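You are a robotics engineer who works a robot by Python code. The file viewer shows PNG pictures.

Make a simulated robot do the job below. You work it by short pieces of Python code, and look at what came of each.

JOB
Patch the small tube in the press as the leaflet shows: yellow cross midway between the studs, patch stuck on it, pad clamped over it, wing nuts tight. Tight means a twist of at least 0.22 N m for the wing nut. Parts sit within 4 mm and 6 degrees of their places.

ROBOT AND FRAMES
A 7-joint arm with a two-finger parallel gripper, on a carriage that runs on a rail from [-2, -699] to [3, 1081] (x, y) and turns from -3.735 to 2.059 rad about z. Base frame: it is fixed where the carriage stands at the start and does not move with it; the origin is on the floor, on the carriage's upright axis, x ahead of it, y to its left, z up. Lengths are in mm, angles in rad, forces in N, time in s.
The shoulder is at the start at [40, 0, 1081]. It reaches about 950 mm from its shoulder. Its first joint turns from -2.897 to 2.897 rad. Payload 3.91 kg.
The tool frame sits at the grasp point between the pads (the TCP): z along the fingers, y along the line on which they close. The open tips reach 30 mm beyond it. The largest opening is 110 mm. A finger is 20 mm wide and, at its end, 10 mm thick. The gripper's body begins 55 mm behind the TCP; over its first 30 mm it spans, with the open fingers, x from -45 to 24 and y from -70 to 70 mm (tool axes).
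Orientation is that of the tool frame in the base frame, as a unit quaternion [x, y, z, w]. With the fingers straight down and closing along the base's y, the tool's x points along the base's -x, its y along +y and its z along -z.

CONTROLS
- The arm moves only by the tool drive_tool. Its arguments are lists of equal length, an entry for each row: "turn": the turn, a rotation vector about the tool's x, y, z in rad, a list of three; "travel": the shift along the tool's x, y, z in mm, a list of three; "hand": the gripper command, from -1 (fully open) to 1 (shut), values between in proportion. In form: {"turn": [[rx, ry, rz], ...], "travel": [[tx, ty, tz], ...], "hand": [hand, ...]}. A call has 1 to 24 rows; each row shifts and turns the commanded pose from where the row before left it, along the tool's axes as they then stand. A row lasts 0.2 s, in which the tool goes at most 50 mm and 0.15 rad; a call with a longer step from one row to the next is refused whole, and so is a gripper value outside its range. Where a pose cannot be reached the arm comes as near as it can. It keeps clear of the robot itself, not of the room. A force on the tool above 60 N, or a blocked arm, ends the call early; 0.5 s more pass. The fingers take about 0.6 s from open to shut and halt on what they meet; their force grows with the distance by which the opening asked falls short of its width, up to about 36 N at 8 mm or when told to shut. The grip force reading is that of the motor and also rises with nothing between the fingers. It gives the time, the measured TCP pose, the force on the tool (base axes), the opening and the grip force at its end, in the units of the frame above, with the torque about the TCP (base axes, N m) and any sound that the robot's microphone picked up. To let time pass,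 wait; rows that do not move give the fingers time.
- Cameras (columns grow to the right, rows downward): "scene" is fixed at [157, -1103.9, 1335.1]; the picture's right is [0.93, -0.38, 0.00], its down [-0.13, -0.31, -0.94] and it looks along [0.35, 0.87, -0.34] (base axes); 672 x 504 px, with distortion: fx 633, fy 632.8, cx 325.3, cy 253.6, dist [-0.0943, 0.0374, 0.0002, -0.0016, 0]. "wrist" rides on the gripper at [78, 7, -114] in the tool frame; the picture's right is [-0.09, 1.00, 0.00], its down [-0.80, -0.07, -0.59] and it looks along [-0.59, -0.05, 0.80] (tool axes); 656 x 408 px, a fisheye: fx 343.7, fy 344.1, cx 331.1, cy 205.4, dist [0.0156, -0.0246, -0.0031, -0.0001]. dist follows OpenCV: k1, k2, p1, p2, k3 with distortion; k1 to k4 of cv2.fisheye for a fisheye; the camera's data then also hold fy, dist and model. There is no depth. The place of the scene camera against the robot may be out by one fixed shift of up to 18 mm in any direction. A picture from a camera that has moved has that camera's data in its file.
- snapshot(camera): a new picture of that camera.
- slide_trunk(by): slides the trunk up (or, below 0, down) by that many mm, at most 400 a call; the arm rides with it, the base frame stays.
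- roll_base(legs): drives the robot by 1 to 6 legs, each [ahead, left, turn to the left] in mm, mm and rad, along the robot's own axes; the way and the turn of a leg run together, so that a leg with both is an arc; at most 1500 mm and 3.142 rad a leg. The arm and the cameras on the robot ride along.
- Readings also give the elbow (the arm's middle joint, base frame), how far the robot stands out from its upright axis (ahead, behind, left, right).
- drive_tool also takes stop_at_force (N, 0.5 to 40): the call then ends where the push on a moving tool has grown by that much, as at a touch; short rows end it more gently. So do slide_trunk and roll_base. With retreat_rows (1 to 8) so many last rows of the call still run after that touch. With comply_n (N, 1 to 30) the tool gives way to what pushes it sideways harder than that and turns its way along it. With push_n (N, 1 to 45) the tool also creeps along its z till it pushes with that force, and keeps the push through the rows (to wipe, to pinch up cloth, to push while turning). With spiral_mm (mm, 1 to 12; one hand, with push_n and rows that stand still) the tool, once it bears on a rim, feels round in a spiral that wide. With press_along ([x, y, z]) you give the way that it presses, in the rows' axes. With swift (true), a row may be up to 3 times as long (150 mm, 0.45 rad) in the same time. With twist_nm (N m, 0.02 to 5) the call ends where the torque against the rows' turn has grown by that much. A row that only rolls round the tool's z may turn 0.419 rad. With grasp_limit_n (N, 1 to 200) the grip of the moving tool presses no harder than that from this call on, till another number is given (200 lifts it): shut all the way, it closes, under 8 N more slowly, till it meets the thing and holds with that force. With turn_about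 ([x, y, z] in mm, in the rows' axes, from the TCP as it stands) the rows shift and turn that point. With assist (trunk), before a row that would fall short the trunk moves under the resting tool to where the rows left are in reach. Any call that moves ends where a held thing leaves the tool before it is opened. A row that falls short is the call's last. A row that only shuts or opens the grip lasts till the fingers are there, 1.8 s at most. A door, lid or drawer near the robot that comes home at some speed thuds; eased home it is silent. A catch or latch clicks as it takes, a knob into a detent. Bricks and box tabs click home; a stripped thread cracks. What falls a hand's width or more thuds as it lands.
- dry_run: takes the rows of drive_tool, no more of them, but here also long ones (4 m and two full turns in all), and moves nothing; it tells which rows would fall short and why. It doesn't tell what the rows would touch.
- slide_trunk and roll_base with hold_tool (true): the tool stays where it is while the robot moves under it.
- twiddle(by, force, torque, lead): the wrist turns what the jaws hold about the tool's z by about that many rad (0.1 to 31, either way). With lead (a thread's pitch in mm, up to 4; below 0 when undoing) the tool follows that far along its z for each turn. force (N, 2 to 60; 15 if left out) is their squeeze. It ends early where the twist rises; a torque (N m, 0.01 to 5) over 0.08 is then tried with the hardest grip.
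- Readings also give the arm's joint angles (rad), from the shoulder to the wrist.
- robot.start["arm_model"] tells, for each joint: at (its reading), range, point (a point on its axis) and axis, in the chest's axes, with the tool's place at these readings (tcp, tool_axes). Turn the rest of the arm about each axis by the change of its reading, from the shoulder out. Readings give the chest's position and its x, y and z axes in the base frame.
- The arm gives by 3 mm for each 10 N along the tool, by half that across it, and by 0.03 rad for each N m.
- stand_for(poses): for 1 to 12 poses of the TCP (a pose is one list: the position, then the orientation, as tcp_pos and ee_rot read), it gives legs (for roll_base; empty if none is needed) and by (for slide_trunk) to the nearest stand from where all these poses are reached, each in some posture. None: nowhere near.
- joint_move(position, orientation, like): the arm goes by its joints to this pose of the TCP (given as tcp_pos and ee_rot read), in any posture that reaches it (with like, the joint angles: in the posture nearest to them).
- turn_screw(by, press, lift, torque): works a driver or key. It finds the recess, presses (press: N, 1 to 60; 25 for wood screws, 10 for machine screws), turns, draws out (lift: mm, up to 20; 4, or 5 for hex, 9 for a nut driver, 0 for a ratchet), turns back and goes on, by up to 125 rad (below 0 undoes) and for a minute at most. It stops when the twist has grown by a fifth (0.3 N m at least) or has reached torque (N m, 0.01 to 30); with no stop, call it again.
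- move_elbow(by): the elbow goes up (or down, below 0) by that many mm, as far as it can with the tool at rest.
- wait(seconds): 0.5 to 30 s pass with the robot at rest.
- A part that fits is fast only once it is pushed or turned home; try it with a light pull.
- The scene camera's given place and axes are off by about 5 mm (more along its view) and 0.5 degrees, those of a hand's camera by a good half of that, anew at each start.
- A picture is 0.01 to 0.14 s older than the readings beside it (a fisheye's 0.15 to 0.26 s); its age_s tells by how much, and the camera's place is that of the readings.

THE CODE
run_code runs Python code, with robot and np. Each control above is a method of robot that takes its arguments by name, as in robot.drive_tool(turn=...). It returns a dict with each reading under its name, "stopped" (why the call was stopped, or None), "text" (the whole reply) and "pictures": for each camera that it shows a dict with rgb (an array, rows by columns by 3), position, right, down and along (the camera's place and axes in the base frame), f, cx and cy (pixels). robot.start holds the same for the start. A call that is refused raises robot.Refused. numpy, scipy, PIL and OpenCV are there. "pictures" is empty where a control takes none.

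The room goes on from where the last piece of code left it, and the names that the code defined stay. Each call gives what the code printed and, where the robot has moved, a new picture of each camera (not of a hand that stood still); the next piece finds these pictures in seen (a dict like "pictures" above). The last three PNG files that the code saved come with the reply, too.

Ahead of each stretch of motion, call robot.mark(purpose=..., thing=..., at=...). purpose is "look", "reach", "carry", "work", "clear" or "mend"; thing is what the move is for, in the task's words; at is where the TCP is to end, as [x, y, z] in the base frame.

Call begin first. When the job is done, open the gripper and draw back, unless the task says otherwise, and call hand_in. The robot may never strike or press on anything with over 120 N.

Request:
begin()

```text
The code runs in /workdir/runs/start0.
t: 0.0
tcp_pos: [96.9, -422.6, 1202.2]
ee_rot: [0.0, 1.0, 0.0, 0.0]
wrist_force: [0.5, 0.8, -0.5]
wrist_torque: [-0.03, 0.01, 0.01]
opening: 110.2
gripper_force: 0.1
joint angles: [1.389, 0.077, -0.051, 1.737, 0.003, 1.328, -1.442]
elbow: [52.8, -67.8, 1454.8]
trunk travel left (down, up): [-526.0, 64.0]
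robot x, y, heading: [0.8, -3.1, 0.002]
stands out: [209.0, 209.0, 1292.0, 909.0]
chest position: [0.8, 0.6, 1081.7]
chest axes: [[1.0, 0.0, 0.0], [0.0, 1.0, 0.0], [0.0, 0.0, 1.0]]
at 0 s; pictures: scene, wrist
```

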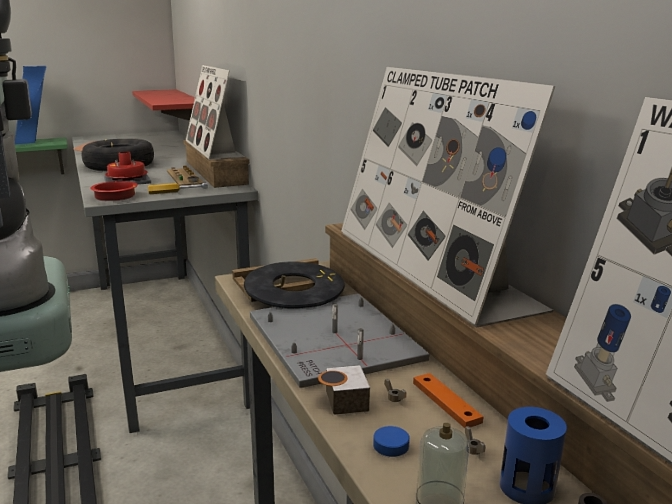

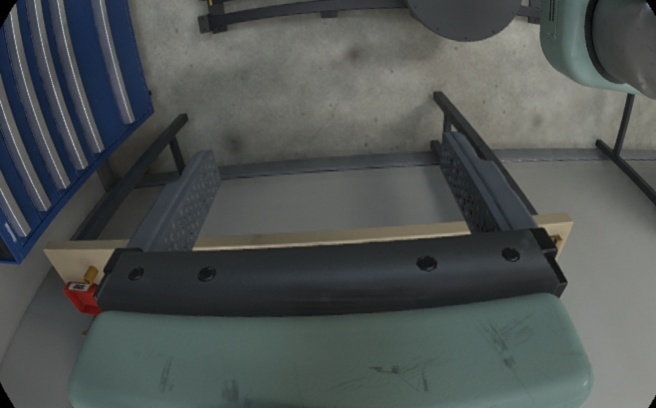

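```python
from PIL import Image
import cv2, json
s=robot.start
print(s.keys())
print(s['text'])
print(s['arm_model'])
for k,p in s['pictures'].items():
    print(k,{a:b for a,b in p.items() if a!='rgb'})
im=s['pictures']['scene']['rgb']
def crop(im,x0,y0,x1,y1,sc,name):
    c=cv2.resize(np.ascontiguousarray(im[y0:y1,x0:x1]),None,fx=sc,fy=sc,interpolation=cv2.INTER_CUBIC)
    Image.fromarray(c).save(name)
crop(im,335,55,565,335,5,'a.png')
crop(im,215,240,515,480,5,'b.png')
```

```text
dict_keys(['stopped', 'text', 't', 'tcp_pos', 'ee_rot', 'wrist_force', 'wrist_torque', 'opening', 'gripper_force', 'joint angles', 'elbow', 'trunk travel left (down, up)', 'robot x, y, heading', 'stands out', 'chest position', 'chest axes', 'pictures', 'arm_model'])
t: 0.0
tcp_pos: [96.9, -422.6, 1202.2]
ee_rot: [0.0, 1.0, 0.0, 0.0]
wrist_force: [0.5, 0.8, -0.5]
wrist_torque: [-0.03, 0.01, 0.01]
opening: 110.2
gripper_force: 0.1
joint angles: [1.389, 0.077, -0.051, 1.737, 0.003, 1.328, -1.442]
elbow: [52.8, -67.8, 1454.8]
trunk travel left (down, up): [-526.0, 64.0]
robot x, y, heading: [0.8, -3.1, 0.002]
stands out: [209.0, 209.0, 1292.0, 909.0]
chest position: [0.8, 0.6, 1081.7]
chest axes: [[1.0, 0.0, 0.0], [0.0, 1.0, 0.0], [0.0, 0.0, 1.0]]
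{'at': [1.38963, 0.07749, -0.05149, 1.73643, 0.00401, 1.32785, -1.44182], 'range': [[-2.86234, 2.86234], [-1.46608, 2.05949], [-2.56563, 2.56563], [0.03491, 2.56563], [-2.86234, 2.86234], [-2.00713, 2.00713], [-3.00197, 3.00197]], 'point': [[40.0, 0.0, -160.0], [40.0, 0.0, 0.0], [41.6, -8.7, 113.7], [50.2, -66.3, 375.9], [65.9, -186.2, 384.9], [96.4, -421.8, 326.0], [96.4, -421.8, 256.0]], 'axis': [[0.0, 0.0, -1.0], [0.9836, 0.1801, 0.0], [0.0139, -0.0761, 0.997], [0.9916, 0.1295, -0.004], [0.1247, -0.9626, -0.2406], [0.9917, 0.1285, 0.0], [0.0, 0.0, -1.0]], 'slides': [False, False, False, False, False, False, False], 'tcp': [96.4, -421.8, 121.0], 'tool_axes': [[-1.0, 0.0001, 0.0], [0.0001, 1.0, 0.0], [0.0, 0.0, -1.0]]}
scene {'position': array([  157. , -1103.9,  1335.1]), 'right': array([ 0.9267, -0.3757,  0.    ]), 'down': array([-0.1262, -0.3112, -0.9419]), 'along': array([ 0.3539,  0.8729, -0.3358]), 'f': 633.0, 'cx': 325.3, 'cy': 253.6, 'fy': 632.8, 'dist': array([-0.0943,  0.0374,  0.0002, -0.0016,  0.    ]), 'model': 'radial', 'age_s': 0.081}
wrist {'position': array([  17.8, -413.7, 1315.3]), 'right': array([8.850e-02, 9.961e-01, 3.000e-04]), 'down': array([ 0.8013, -0.0713,  0.5941]), 'along': array([ 0.5918, -0.0523, -0.8044]), 'f': 343.7, 'cx': 331.1, 'cy': 205.4, 'fy': 344.1, 'dist': array([ 0.0156, -0.0246, -0.0031, -0.0001]), 'model': 'fisheye', 'age_s': 0.234}
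at 0 s; pictures: a.png, b.png
```

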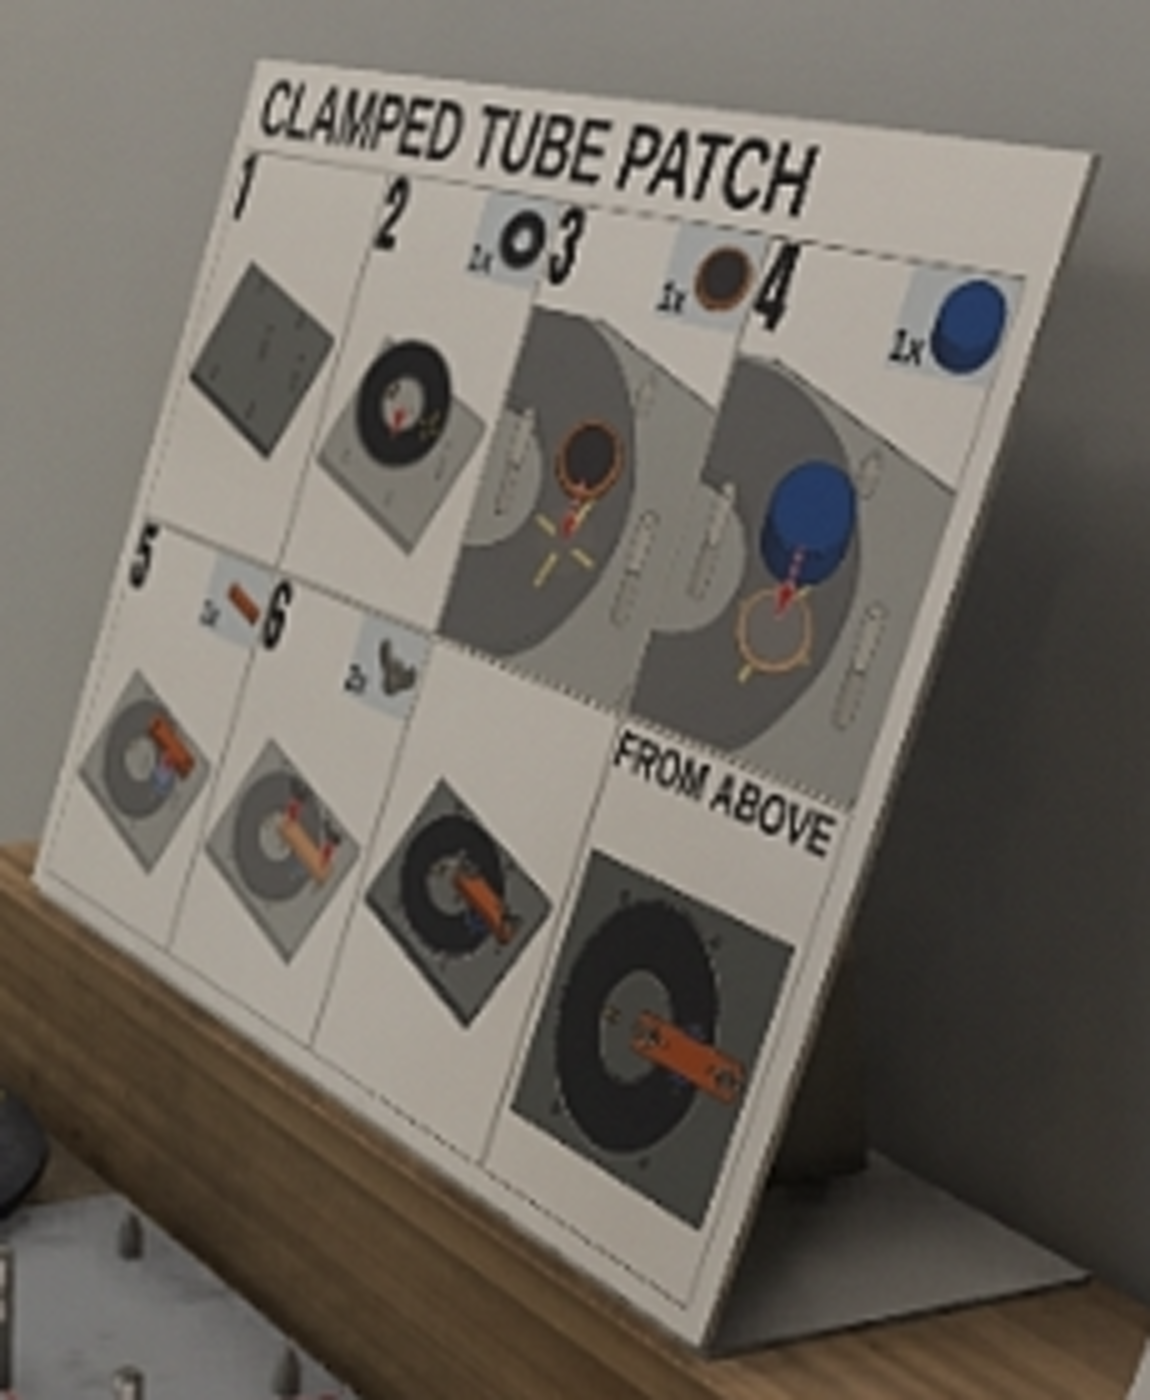

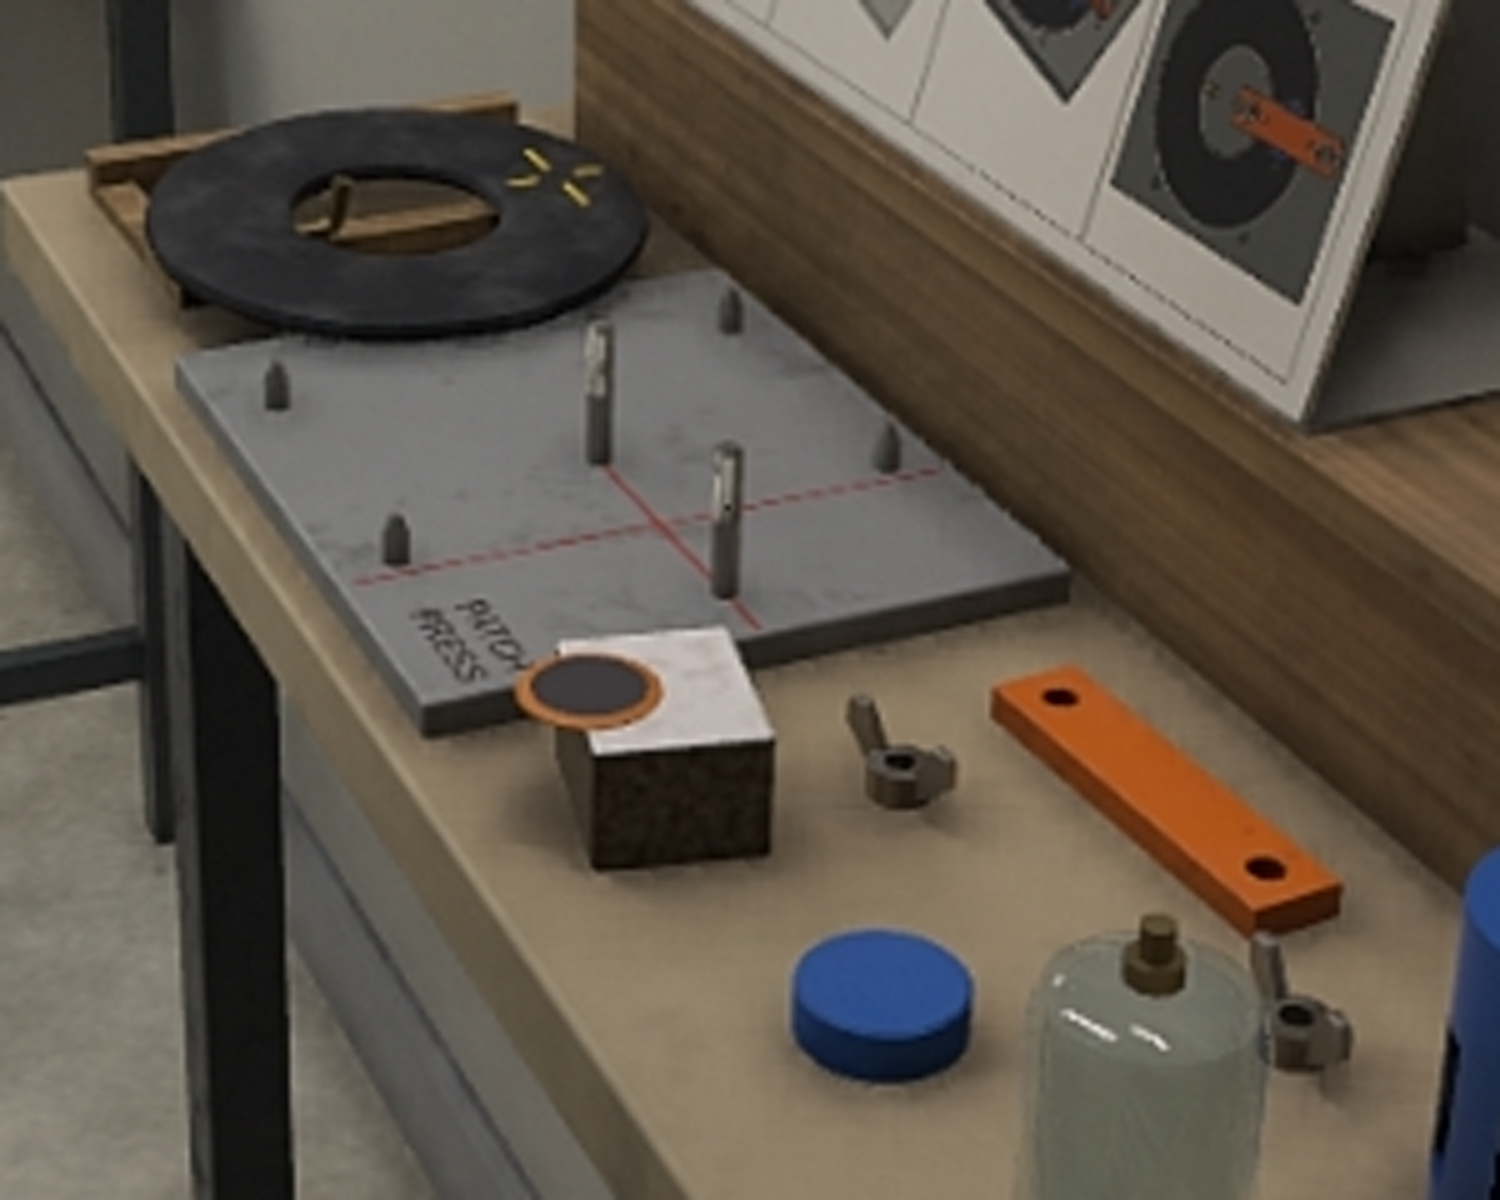

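```python
from scipy.spatial.transform import Rotation as Rot, Slerp
from scipy.optimize import least_squares
np.set_printoptions(precision=3,suppress=True,linewidth=160)
def KD(p):
    return np.array([[p['f'],0,p['cx']],[0,p.get('fy',p['f']),p['cy']],[0,0,1.]]),np.array(p['dist'],float)
def Rc(p): return np.stack([p['right'],p['down'],p['along']],1)
def ray(p,uv):
    uv=np.array(uv,float).reshape(-1,1,2);K,D=KD(p)
    n=(cv2.fisheye.undistortPoints(uv,K,D) if p['model']=='fisheye' else cv2.undistortPoints(uv,K,D)).reshape(-1,2)
    d=np.c_[n,np.ones(len(n))]@Rc(p).T
    return d/np.linalg.norm(d,axis=1)[:,None]
def onz(p,uv,z):
    d=ray(p,uv);t=(z-p['position'][2])/d[:,2]
    return (p['position']+d*t[:,None]).squeeze()
def proj(p,X):
    X=np.array(X,float).reshape(-1,3);K,D=KD(p)
    c=(X-p['position'])@np.linalg.inv(Rc(p)).T
    if p['model']=='fisheye':
        r=np.hypot(c[:,0],c[:,1]);th=np.arctan2(r,c[:,2]);td=th*(1+D[0]*th**2+D[1]*th**4+D[2]*th**6+D[3]*th**8)
        return np.c_[K[0,0]*td*c[:,0]/r+K[0,2],K[1,1]*td*c[:,1]/r+K[1,2]].squeeze()
    return cv2.projectPoints(c,np.zeros(3),np.zeros(3),K,D)[0].squeeze()
def tri(obs):
    A=np.zeros((3,3));b=np.zeros(3)
    for p,uv in obs:
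        d=ray(p,uv)[0];M=np.eye(3)-np.outer(d,d);A+=M;b+=M@p['position']
    X=np.linalg.solve(A,b)
    return X,[np.round(proj(p,X)-np.array(uv),1) for p,uv in obs]
def avg(cam,n=8):
    ps=[robot.snapshot(camera=cam)['pictures'][cam] for i in range(n)]
    p=dict(ps[-1]);p['rgb']=np.clip(np.mean([q['rgb'].astype(float) for q in ps],0)+.5,0,255).astype(np.uint8)
    return p
S0=avg('scene',6)
pts={'tubec':(294.5,282),'cross':(325.5,275),'stud1':(334.5,332),'stud2':(360,358.5),'pl1':(250,311.5),'pl2':(359,293.5),'pl3':(428.7,353.5),'pl4':(299.5,381),'pad':(391,449),'bar1':(426.5,379),'bar2':(468,413),'nut1':(394.5,398),'nut2':(474,451),'bott':(440,495),'blue':(528,490)}
for z in (750,800,850,900):
    print(z,{k:np.round(onz(S0,v,z)[:2]).tolist() for k,v in pts.items()})
# leaflet rectified
src=np.float32([[386,67],[554.5,86],[475.5,324.5],[341.5,231]])
H=cv2.getPerspectiveTransform(src,np.float32([[0,0],[1600,0],[1600,1100],[0,1100]]))
Image.fromarray(cv2.warpPerspective(S0['rgb'],H,(1600,1100),flags=cv2.INTER_CUBIC)).save('a.png')
crop(S0['rgb'],222,250,362,320,10,'b.png')
crop(S0['rgb'],0,0,672,504,2,'c.png')
```

```text
750 {'tubec': [626.0, 254.0], 'cross': [714.0, 268.0], 'stud1': [612.0, -33.0], 'stud2': [613.0, -153.0], 'pl1': [478.0, 129.0], 'pl2': [742.0, 130.0], 'pl3': [743.0, -185.0], 'pl4': [480.0, -186.0], 'pad': [540.0, -420.0], 'bar1': [691.0, -266.0], 'bar2': [699.0, -384.0], 'nut1': [610.0, -298.0], 'nut2': [651.0, -472.0], 'bott': [554.0, -534.0], 'blue': [670.0, -573.0]}
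800 {'tubec': [586.0, 138.0], 'cross': [666.0, 151.0], 'stud1': [573.0, -124.0], 'stud2': [574.0, -234.0], 'pl1': [451.0, 23.0], 'pl2': [692.0, 24.0], 'pl3': [693.0, -264.0], 'pl4': [453.0, -264.0], 'pad': [507.0, -478.0], 'bar1': [645.0, -337.0], 'bar2': [653.0, -446.0], 'nut1': [571.0, -367.0], 'nut2': [609.0, -526.0], 'bott': [520.0, -583.0], 'blue': [626.0, -619.0]}
850 {'tubec': [546.0, 22.0], 'cross': [619.0, 34.0], 'stud1': [534.0, -216.0], 'stud2': [535.0, -315.0], 'pl1': [424.0, -82.0], 'pl2': [642.0, -81.0], 'pl3': [643.0, -342.0], 'pl4': [425.0, -343.0], 'pad': [474.0, -536.0], 'bar1': [600.0, -409.0], 'bar2': [606.0, -507.0], 'nut1': [532.0, -436.0], 'nut2': [566.0, -580.0], 'bott': [486.0, -631.0], 'blue': [582.0, -664.0]}
900 {'tubec': [506.0, -94.0], 'cross': [571.0, -83.0], 'stud1': [495.0, -307.0], 'stud2': [496.0, -397.0], 'pl1': [396.0, -187.0], 'pl2': [592.0, -187.0], 'pl3': [593.0, -421.0], 'pl4': [397.0, -421.0], 'pad': [442.0, -595.0], 'bar1': [554.0, -480.0], 'bar2': [560.0, -569.0], 'nut1': [494.0, -505.0], 'nut2': [524.0, -634.0], 'bott': [452.0, -680.0], 'blue': [538.0, -709.0]}
at 0 s; pictures: a.png, b.png, c.png
```

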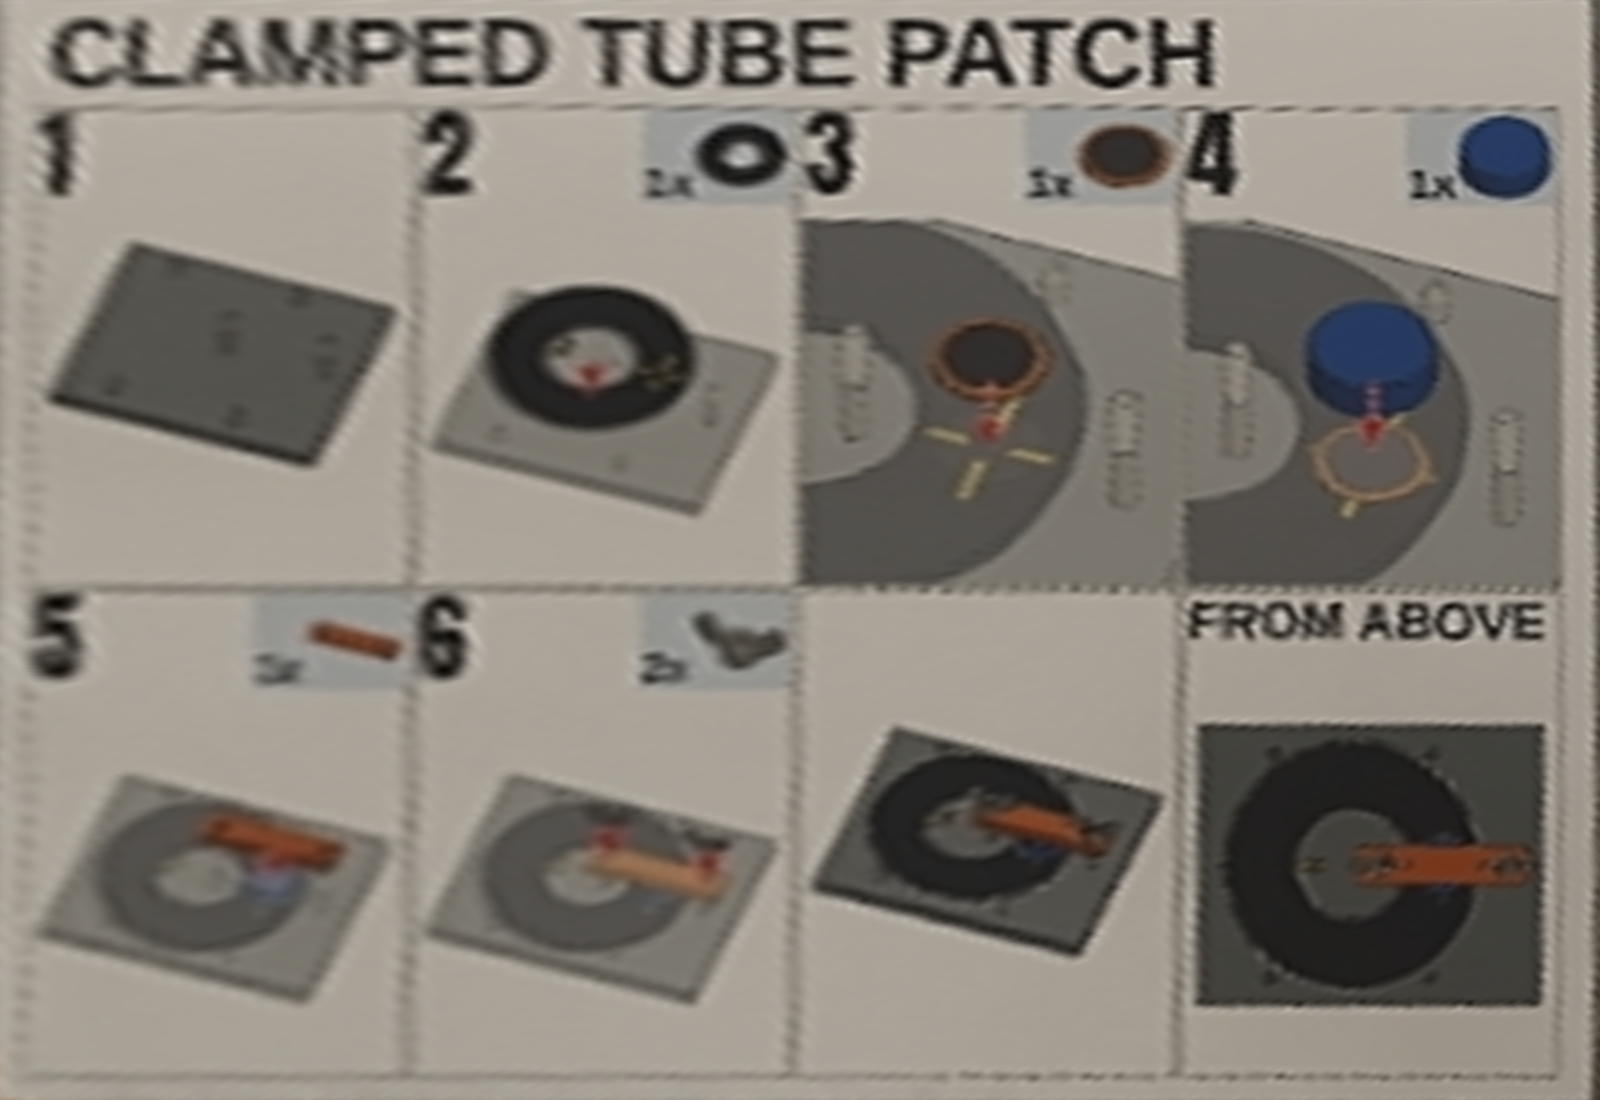

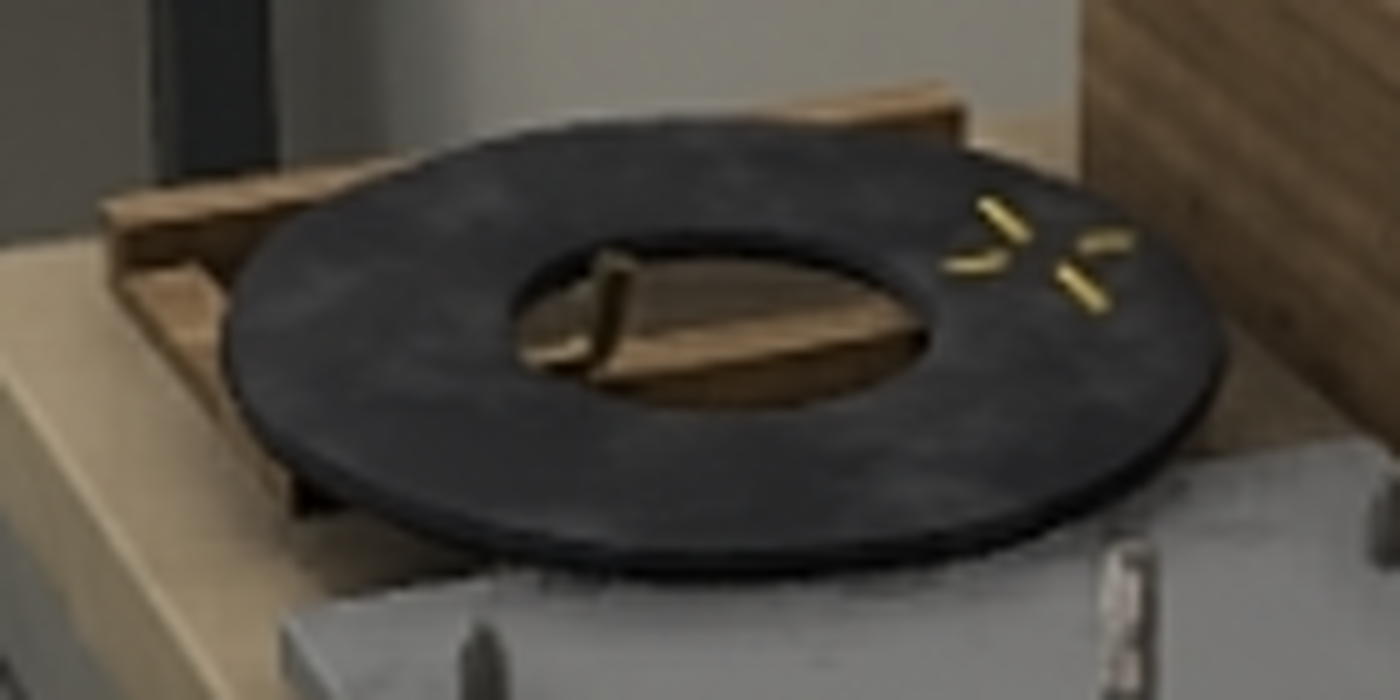

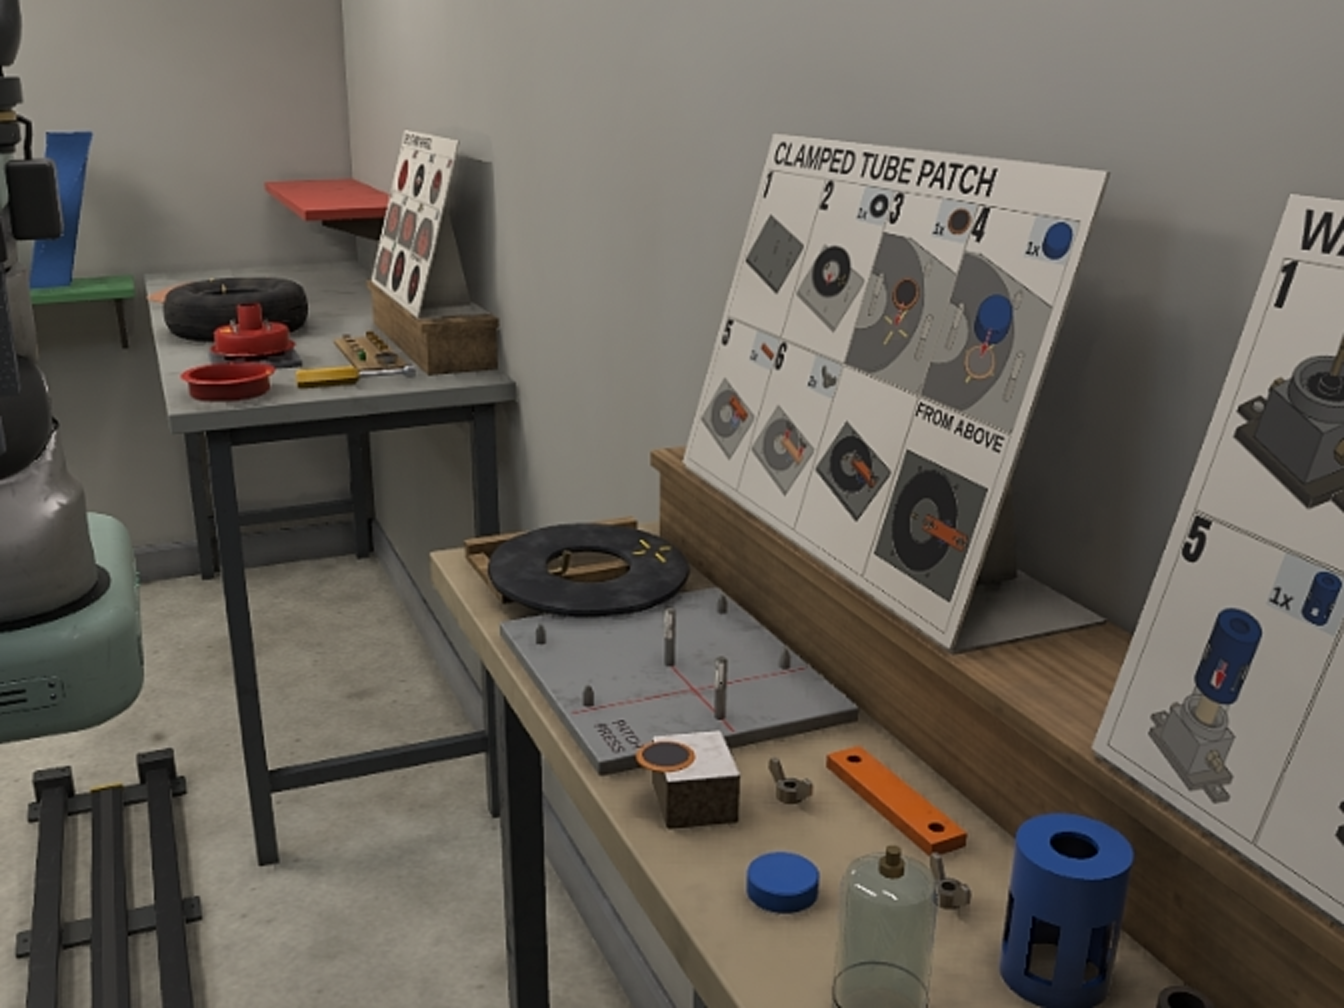

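```python
W0=avg('wrist',4)
crop(W0['rgb'],500,180,620,280,8,'a.png')
print(tri([(S0,(215.5,276.5)),(W0,(571,219))]))
print(tri([(S0,(216,295)),(W0,(569,212))]))
print(onz(S0,(133,431),0))
```

```text
(array([384.209,  -4.776, 901.805]), [array([ 1.9, -3. ]), array([-1. , -3.4])])
(array([391.467,  14.993, 861.975]), [array([ 4. , -6.2]), array([-2.2, -6.9])])
[229.243 886.818   0.   ]
at 0 s; pictures: a.png
```

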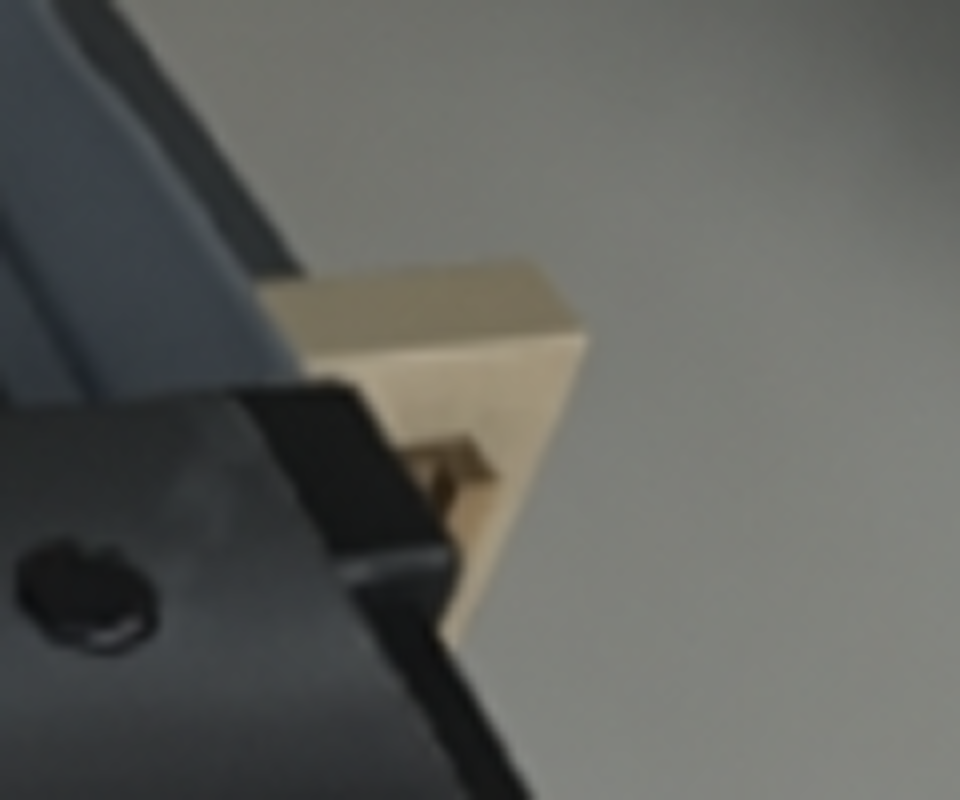

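```python
print(tri([(S0,(215.3,276.7)),(W0,(573.3,221.5))]))
DOWN=Rot.from_quat([0,1,0,0])
def Y(deg): return Rot.from_euler('z',deg,degrees=True)*DOWN
ST={'p':np.array(s['tcp_pos'],float),'R':Rot.from_quat(s['ee_rot']),'h':-1.0,'r':s}
def upd(r,show=True):
    ST['p']=np.array(r['tcp_pos'],float);ST['R']=Rot.from_quat(r['ee_rot']);ST['r']=r
    if show:
        print('\n'.join(l for l in r['text'].split('\n') if not l.startswith(('elbow','stands out','chest axes','trunk travel'))))
        print('ypr',(ST['R']*DOWN.inv()).as_euler('ZYX',degrees=True))
    return r
def hw(mm): return float(np.clip(1-2*mm/110.,-1,1))
def plan(wps,v=40,w=0.13,blend=25,p0=None,R0=None,ease=True):
    # wps: (pos,Rot or None,hand or None); smooth corner-cut path -> poses
    P=[ST['p'] if p0 is None else np.array(p0,float)];Rs=[ST['R'] if R0 is None else R0];Hs=[ST['h']]
    for a in wps:
        P.append(np.array(a[0],float));Rs.append(a[1] if len(a)>1 and a[1] is not None else Rs[-1]);Hs.append(a[2] if len(a)>2 and a[2] is not None else Hs[-1])
    P=np.array(P)
    T=[0]
    for i in range(1,len(P)):
        vv=wps[i-1][3] if len(wps[i-1])>3 else v
        T.append(T[-1]+max(np.linalg.norm(P[i]-P[i-1])/vv,(Rs[i-1].inv()*Rs[i]).magnitude()/w,0.5))
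    T=np.array(T);n=int(np.ceil(T[-1]+(1.0 if ease else 0)))
    wt=np.ones(n)
    if ease and n>2: wt[0]=.5;wt[-1]=.5
    ts=np.clip(np.cumsum(wt)/wt.sum()*T[-1],0,T[-1])
    sl=Slerp(T,Rot.concatenate(Rs))
    out=[(P[0],Rs[0],Hs[0])]
    for t in ts: out.append((np.array([np.interp(t,T,P[:,k]) for k in range(3)]),sl(t),float(np.interp(t,T,Hs))))
    return out
def rows(ps):
    tu=[];tr=[];h=[]
    for a,b in zip(ps[:-1],ps[1:]):
        tu.append((a[1].inv()*b[1]).as_rotvec().tolist());tr.append(a[1].inv().apply(b[0]-a[0]).tolist());h.append(b[2])
    return dict(turn=tu,travel=tr,hand=h)
def go(wps,v=40,w=0.13,still=0,p0=None,R0=None,show=True,**kw):
    ps=plan(wps,v,w,p0=p0,R0=R0);ps+= [ps[-1]]*still
    rw=rows(ps);n=len(rw['hand'])
    for i in range(0,n,24):
        r=robot.drive_tool(**{k:x[i:i+24] for k,x in rw.items()},**kw)
        if r['stopped']: break
    ST['h']=ps[-1][2];ST['cp']=ps[-1][0];ST['cR']=ps[-1][1]
    upd(r,show);print('rows',n,'err',ST['p']-ps[-1][0],np.degrees((ST['R']*ps[-1][1].inv()).as_rotvec()),'stopped',r['stopped'])
    return r
robot.mark(purpose='reach',thing='small tube',at=[97,-722,1202])
r=upd(robot.roll_base(legs=[[0,-300,0]]))
print(robot.dry_run(**rows(plan([([450,-520,1075],Y(0))])))['text'])
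```

```text
(array([386.67 ,   0.513, 902.081]), [array([ 2.8, -4.4]), array([-1.5, -5. ])])
t: 1.9
tcp_pos: [96.1, -720.4, 1202.4]
ee_rot: [-0.001, 1.0, 0.001, 0.0]
wrist_force: [-0.6, -0.5, -0.2]
wrist_torque: [0.05, 0.01, 0.01]
opening: 110.2
gripper_force: 0.1
joint angles: [1.389, 0.079, -0.051, 1.735, 0.003, 1.33, -1.442]
robot x, y, heading: [-5.2, -300.0, 0.006]
chest position: [-0.3, -298.7, 1081.8]
ypr [ 0.115 -0.     0.115]
every row is in reach
at 2 s; pictures: scene, wrist
```

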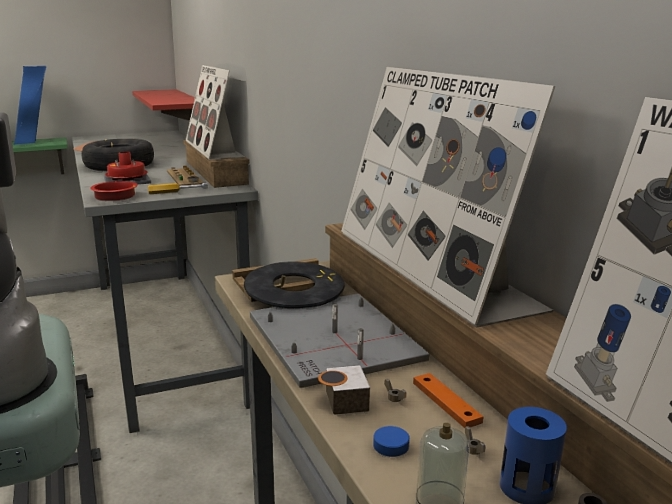

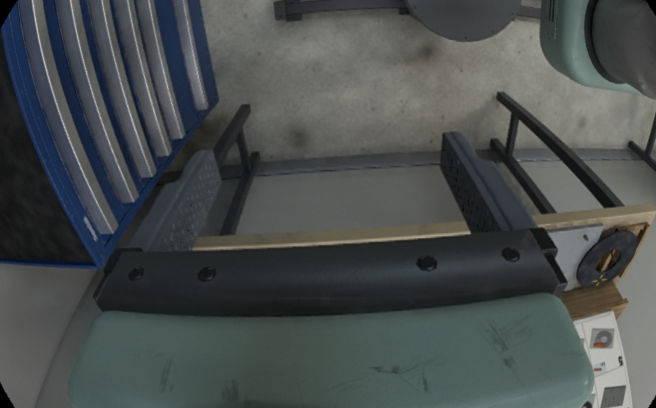

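```python
W0b=seen['wrist']
robot.mark(purpose='reach',thing='small tube',at=[470,-510,1050])
r=go([([470,-510,1050],Y(0))],v=45)
W1=avg('wrist',4)
crop(W1['rgb'],100,0,656,270,3,'a.png')
```

```text
t: 4.7
tcp_pos: [470.6, -509.1, 1050.0]
ee_rot: [-0.001, 1.0, 0.0, -0.001]
wrist_force: [-0.4, -0.4, -0.4]
wrist_torque: [0.02, -0.01, 0.03]
opening: 110.2
gripper_force: 0.1
joint angles: [0.738, 0.354, 0.346, 1.831, -0.143, 0.981, -0.333]
joints allow a turn about the tool's z of: [4.363, -3.491]
robot x, y, heading: [-5.2, -299.8, 0.006]
chest position: [-0.5, -298.5, 1082.1]
ypr [0.115 0.115 0.   ]
rows 12 err [0.6 0.9 0. ] [-0.     0.115  0.115] stopped None
at 5 s; pictures: scene, wrist, a.png
```

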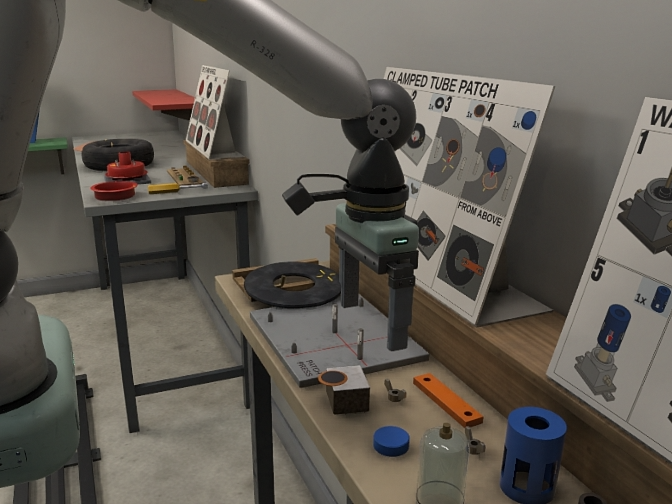

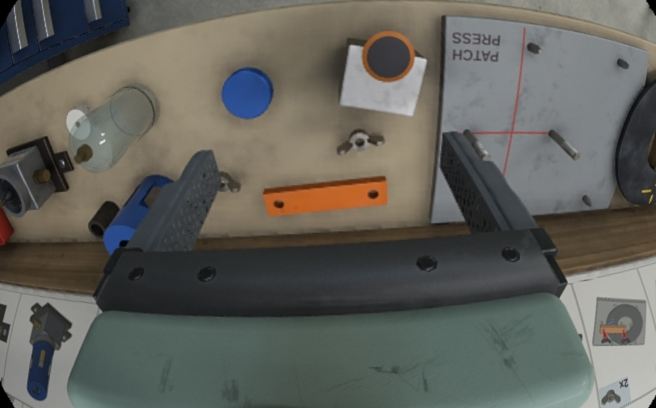

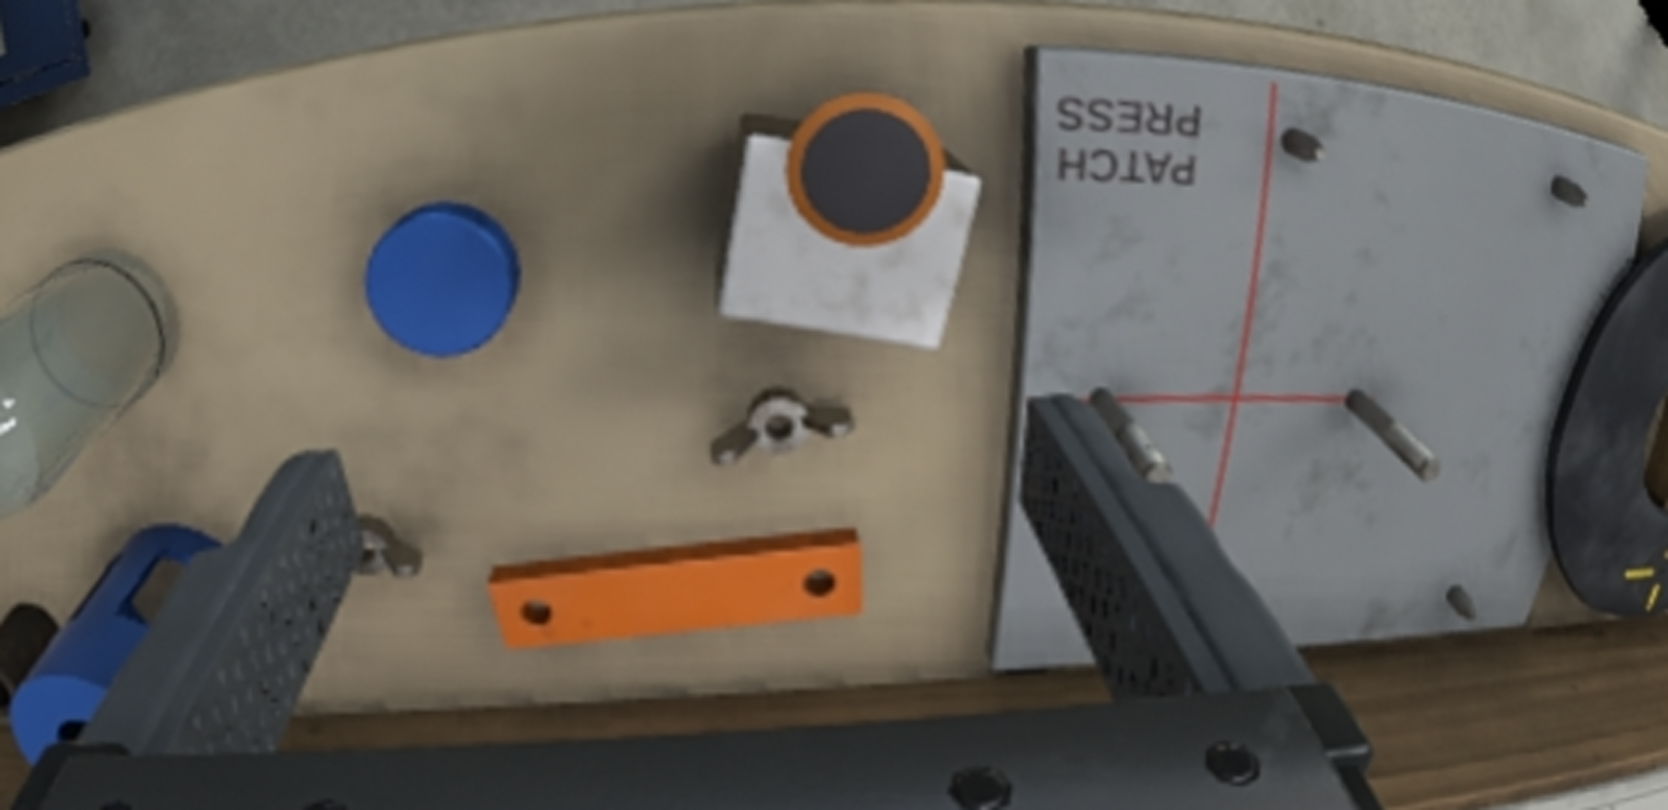

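```python
robot.mark(purpose='reach',thing='small tube',at=[490,-320,1030])
r=go([([490,-320,1030],Y(0))],v=45)
W2=avg('wrist',4)
crop(W2['rgb'],100,0,656,270,3,'a.png')
crop(W1['rgb'][::-1,::-1],0,0,100,130,8,'b.png')
```

```text
t: 6.3
tcp_pos: [489.3, -320.5, 1029.5]
ee_rot: [-0.001, 1.0, -0.001, 0.0]
wrist_force: [0.1, 0.1, -0.3]
wrist_torque: [-0.02, 0.01, -0.01]
opening: 110.2
gripper_force: 0.1
joint angles: [0.4, 0.325, 0.414, 1.955, -0.168, 0.895, 0.101]
joints allow a turn about the tool's z of: [3.142, -3.84]
robot x, y, heading: [-5.2, -299.9, 0.006]
chest position: [-0.4, -298.5, 1082.1]
ypr [ 0.115  0.    -0.115]
rows 6 err [-0.7 -0.5 -0.5] [-0.115 -0.     0.115] stopped None
at 6 s; pictures: scene, wrist, a.png, b.png
```

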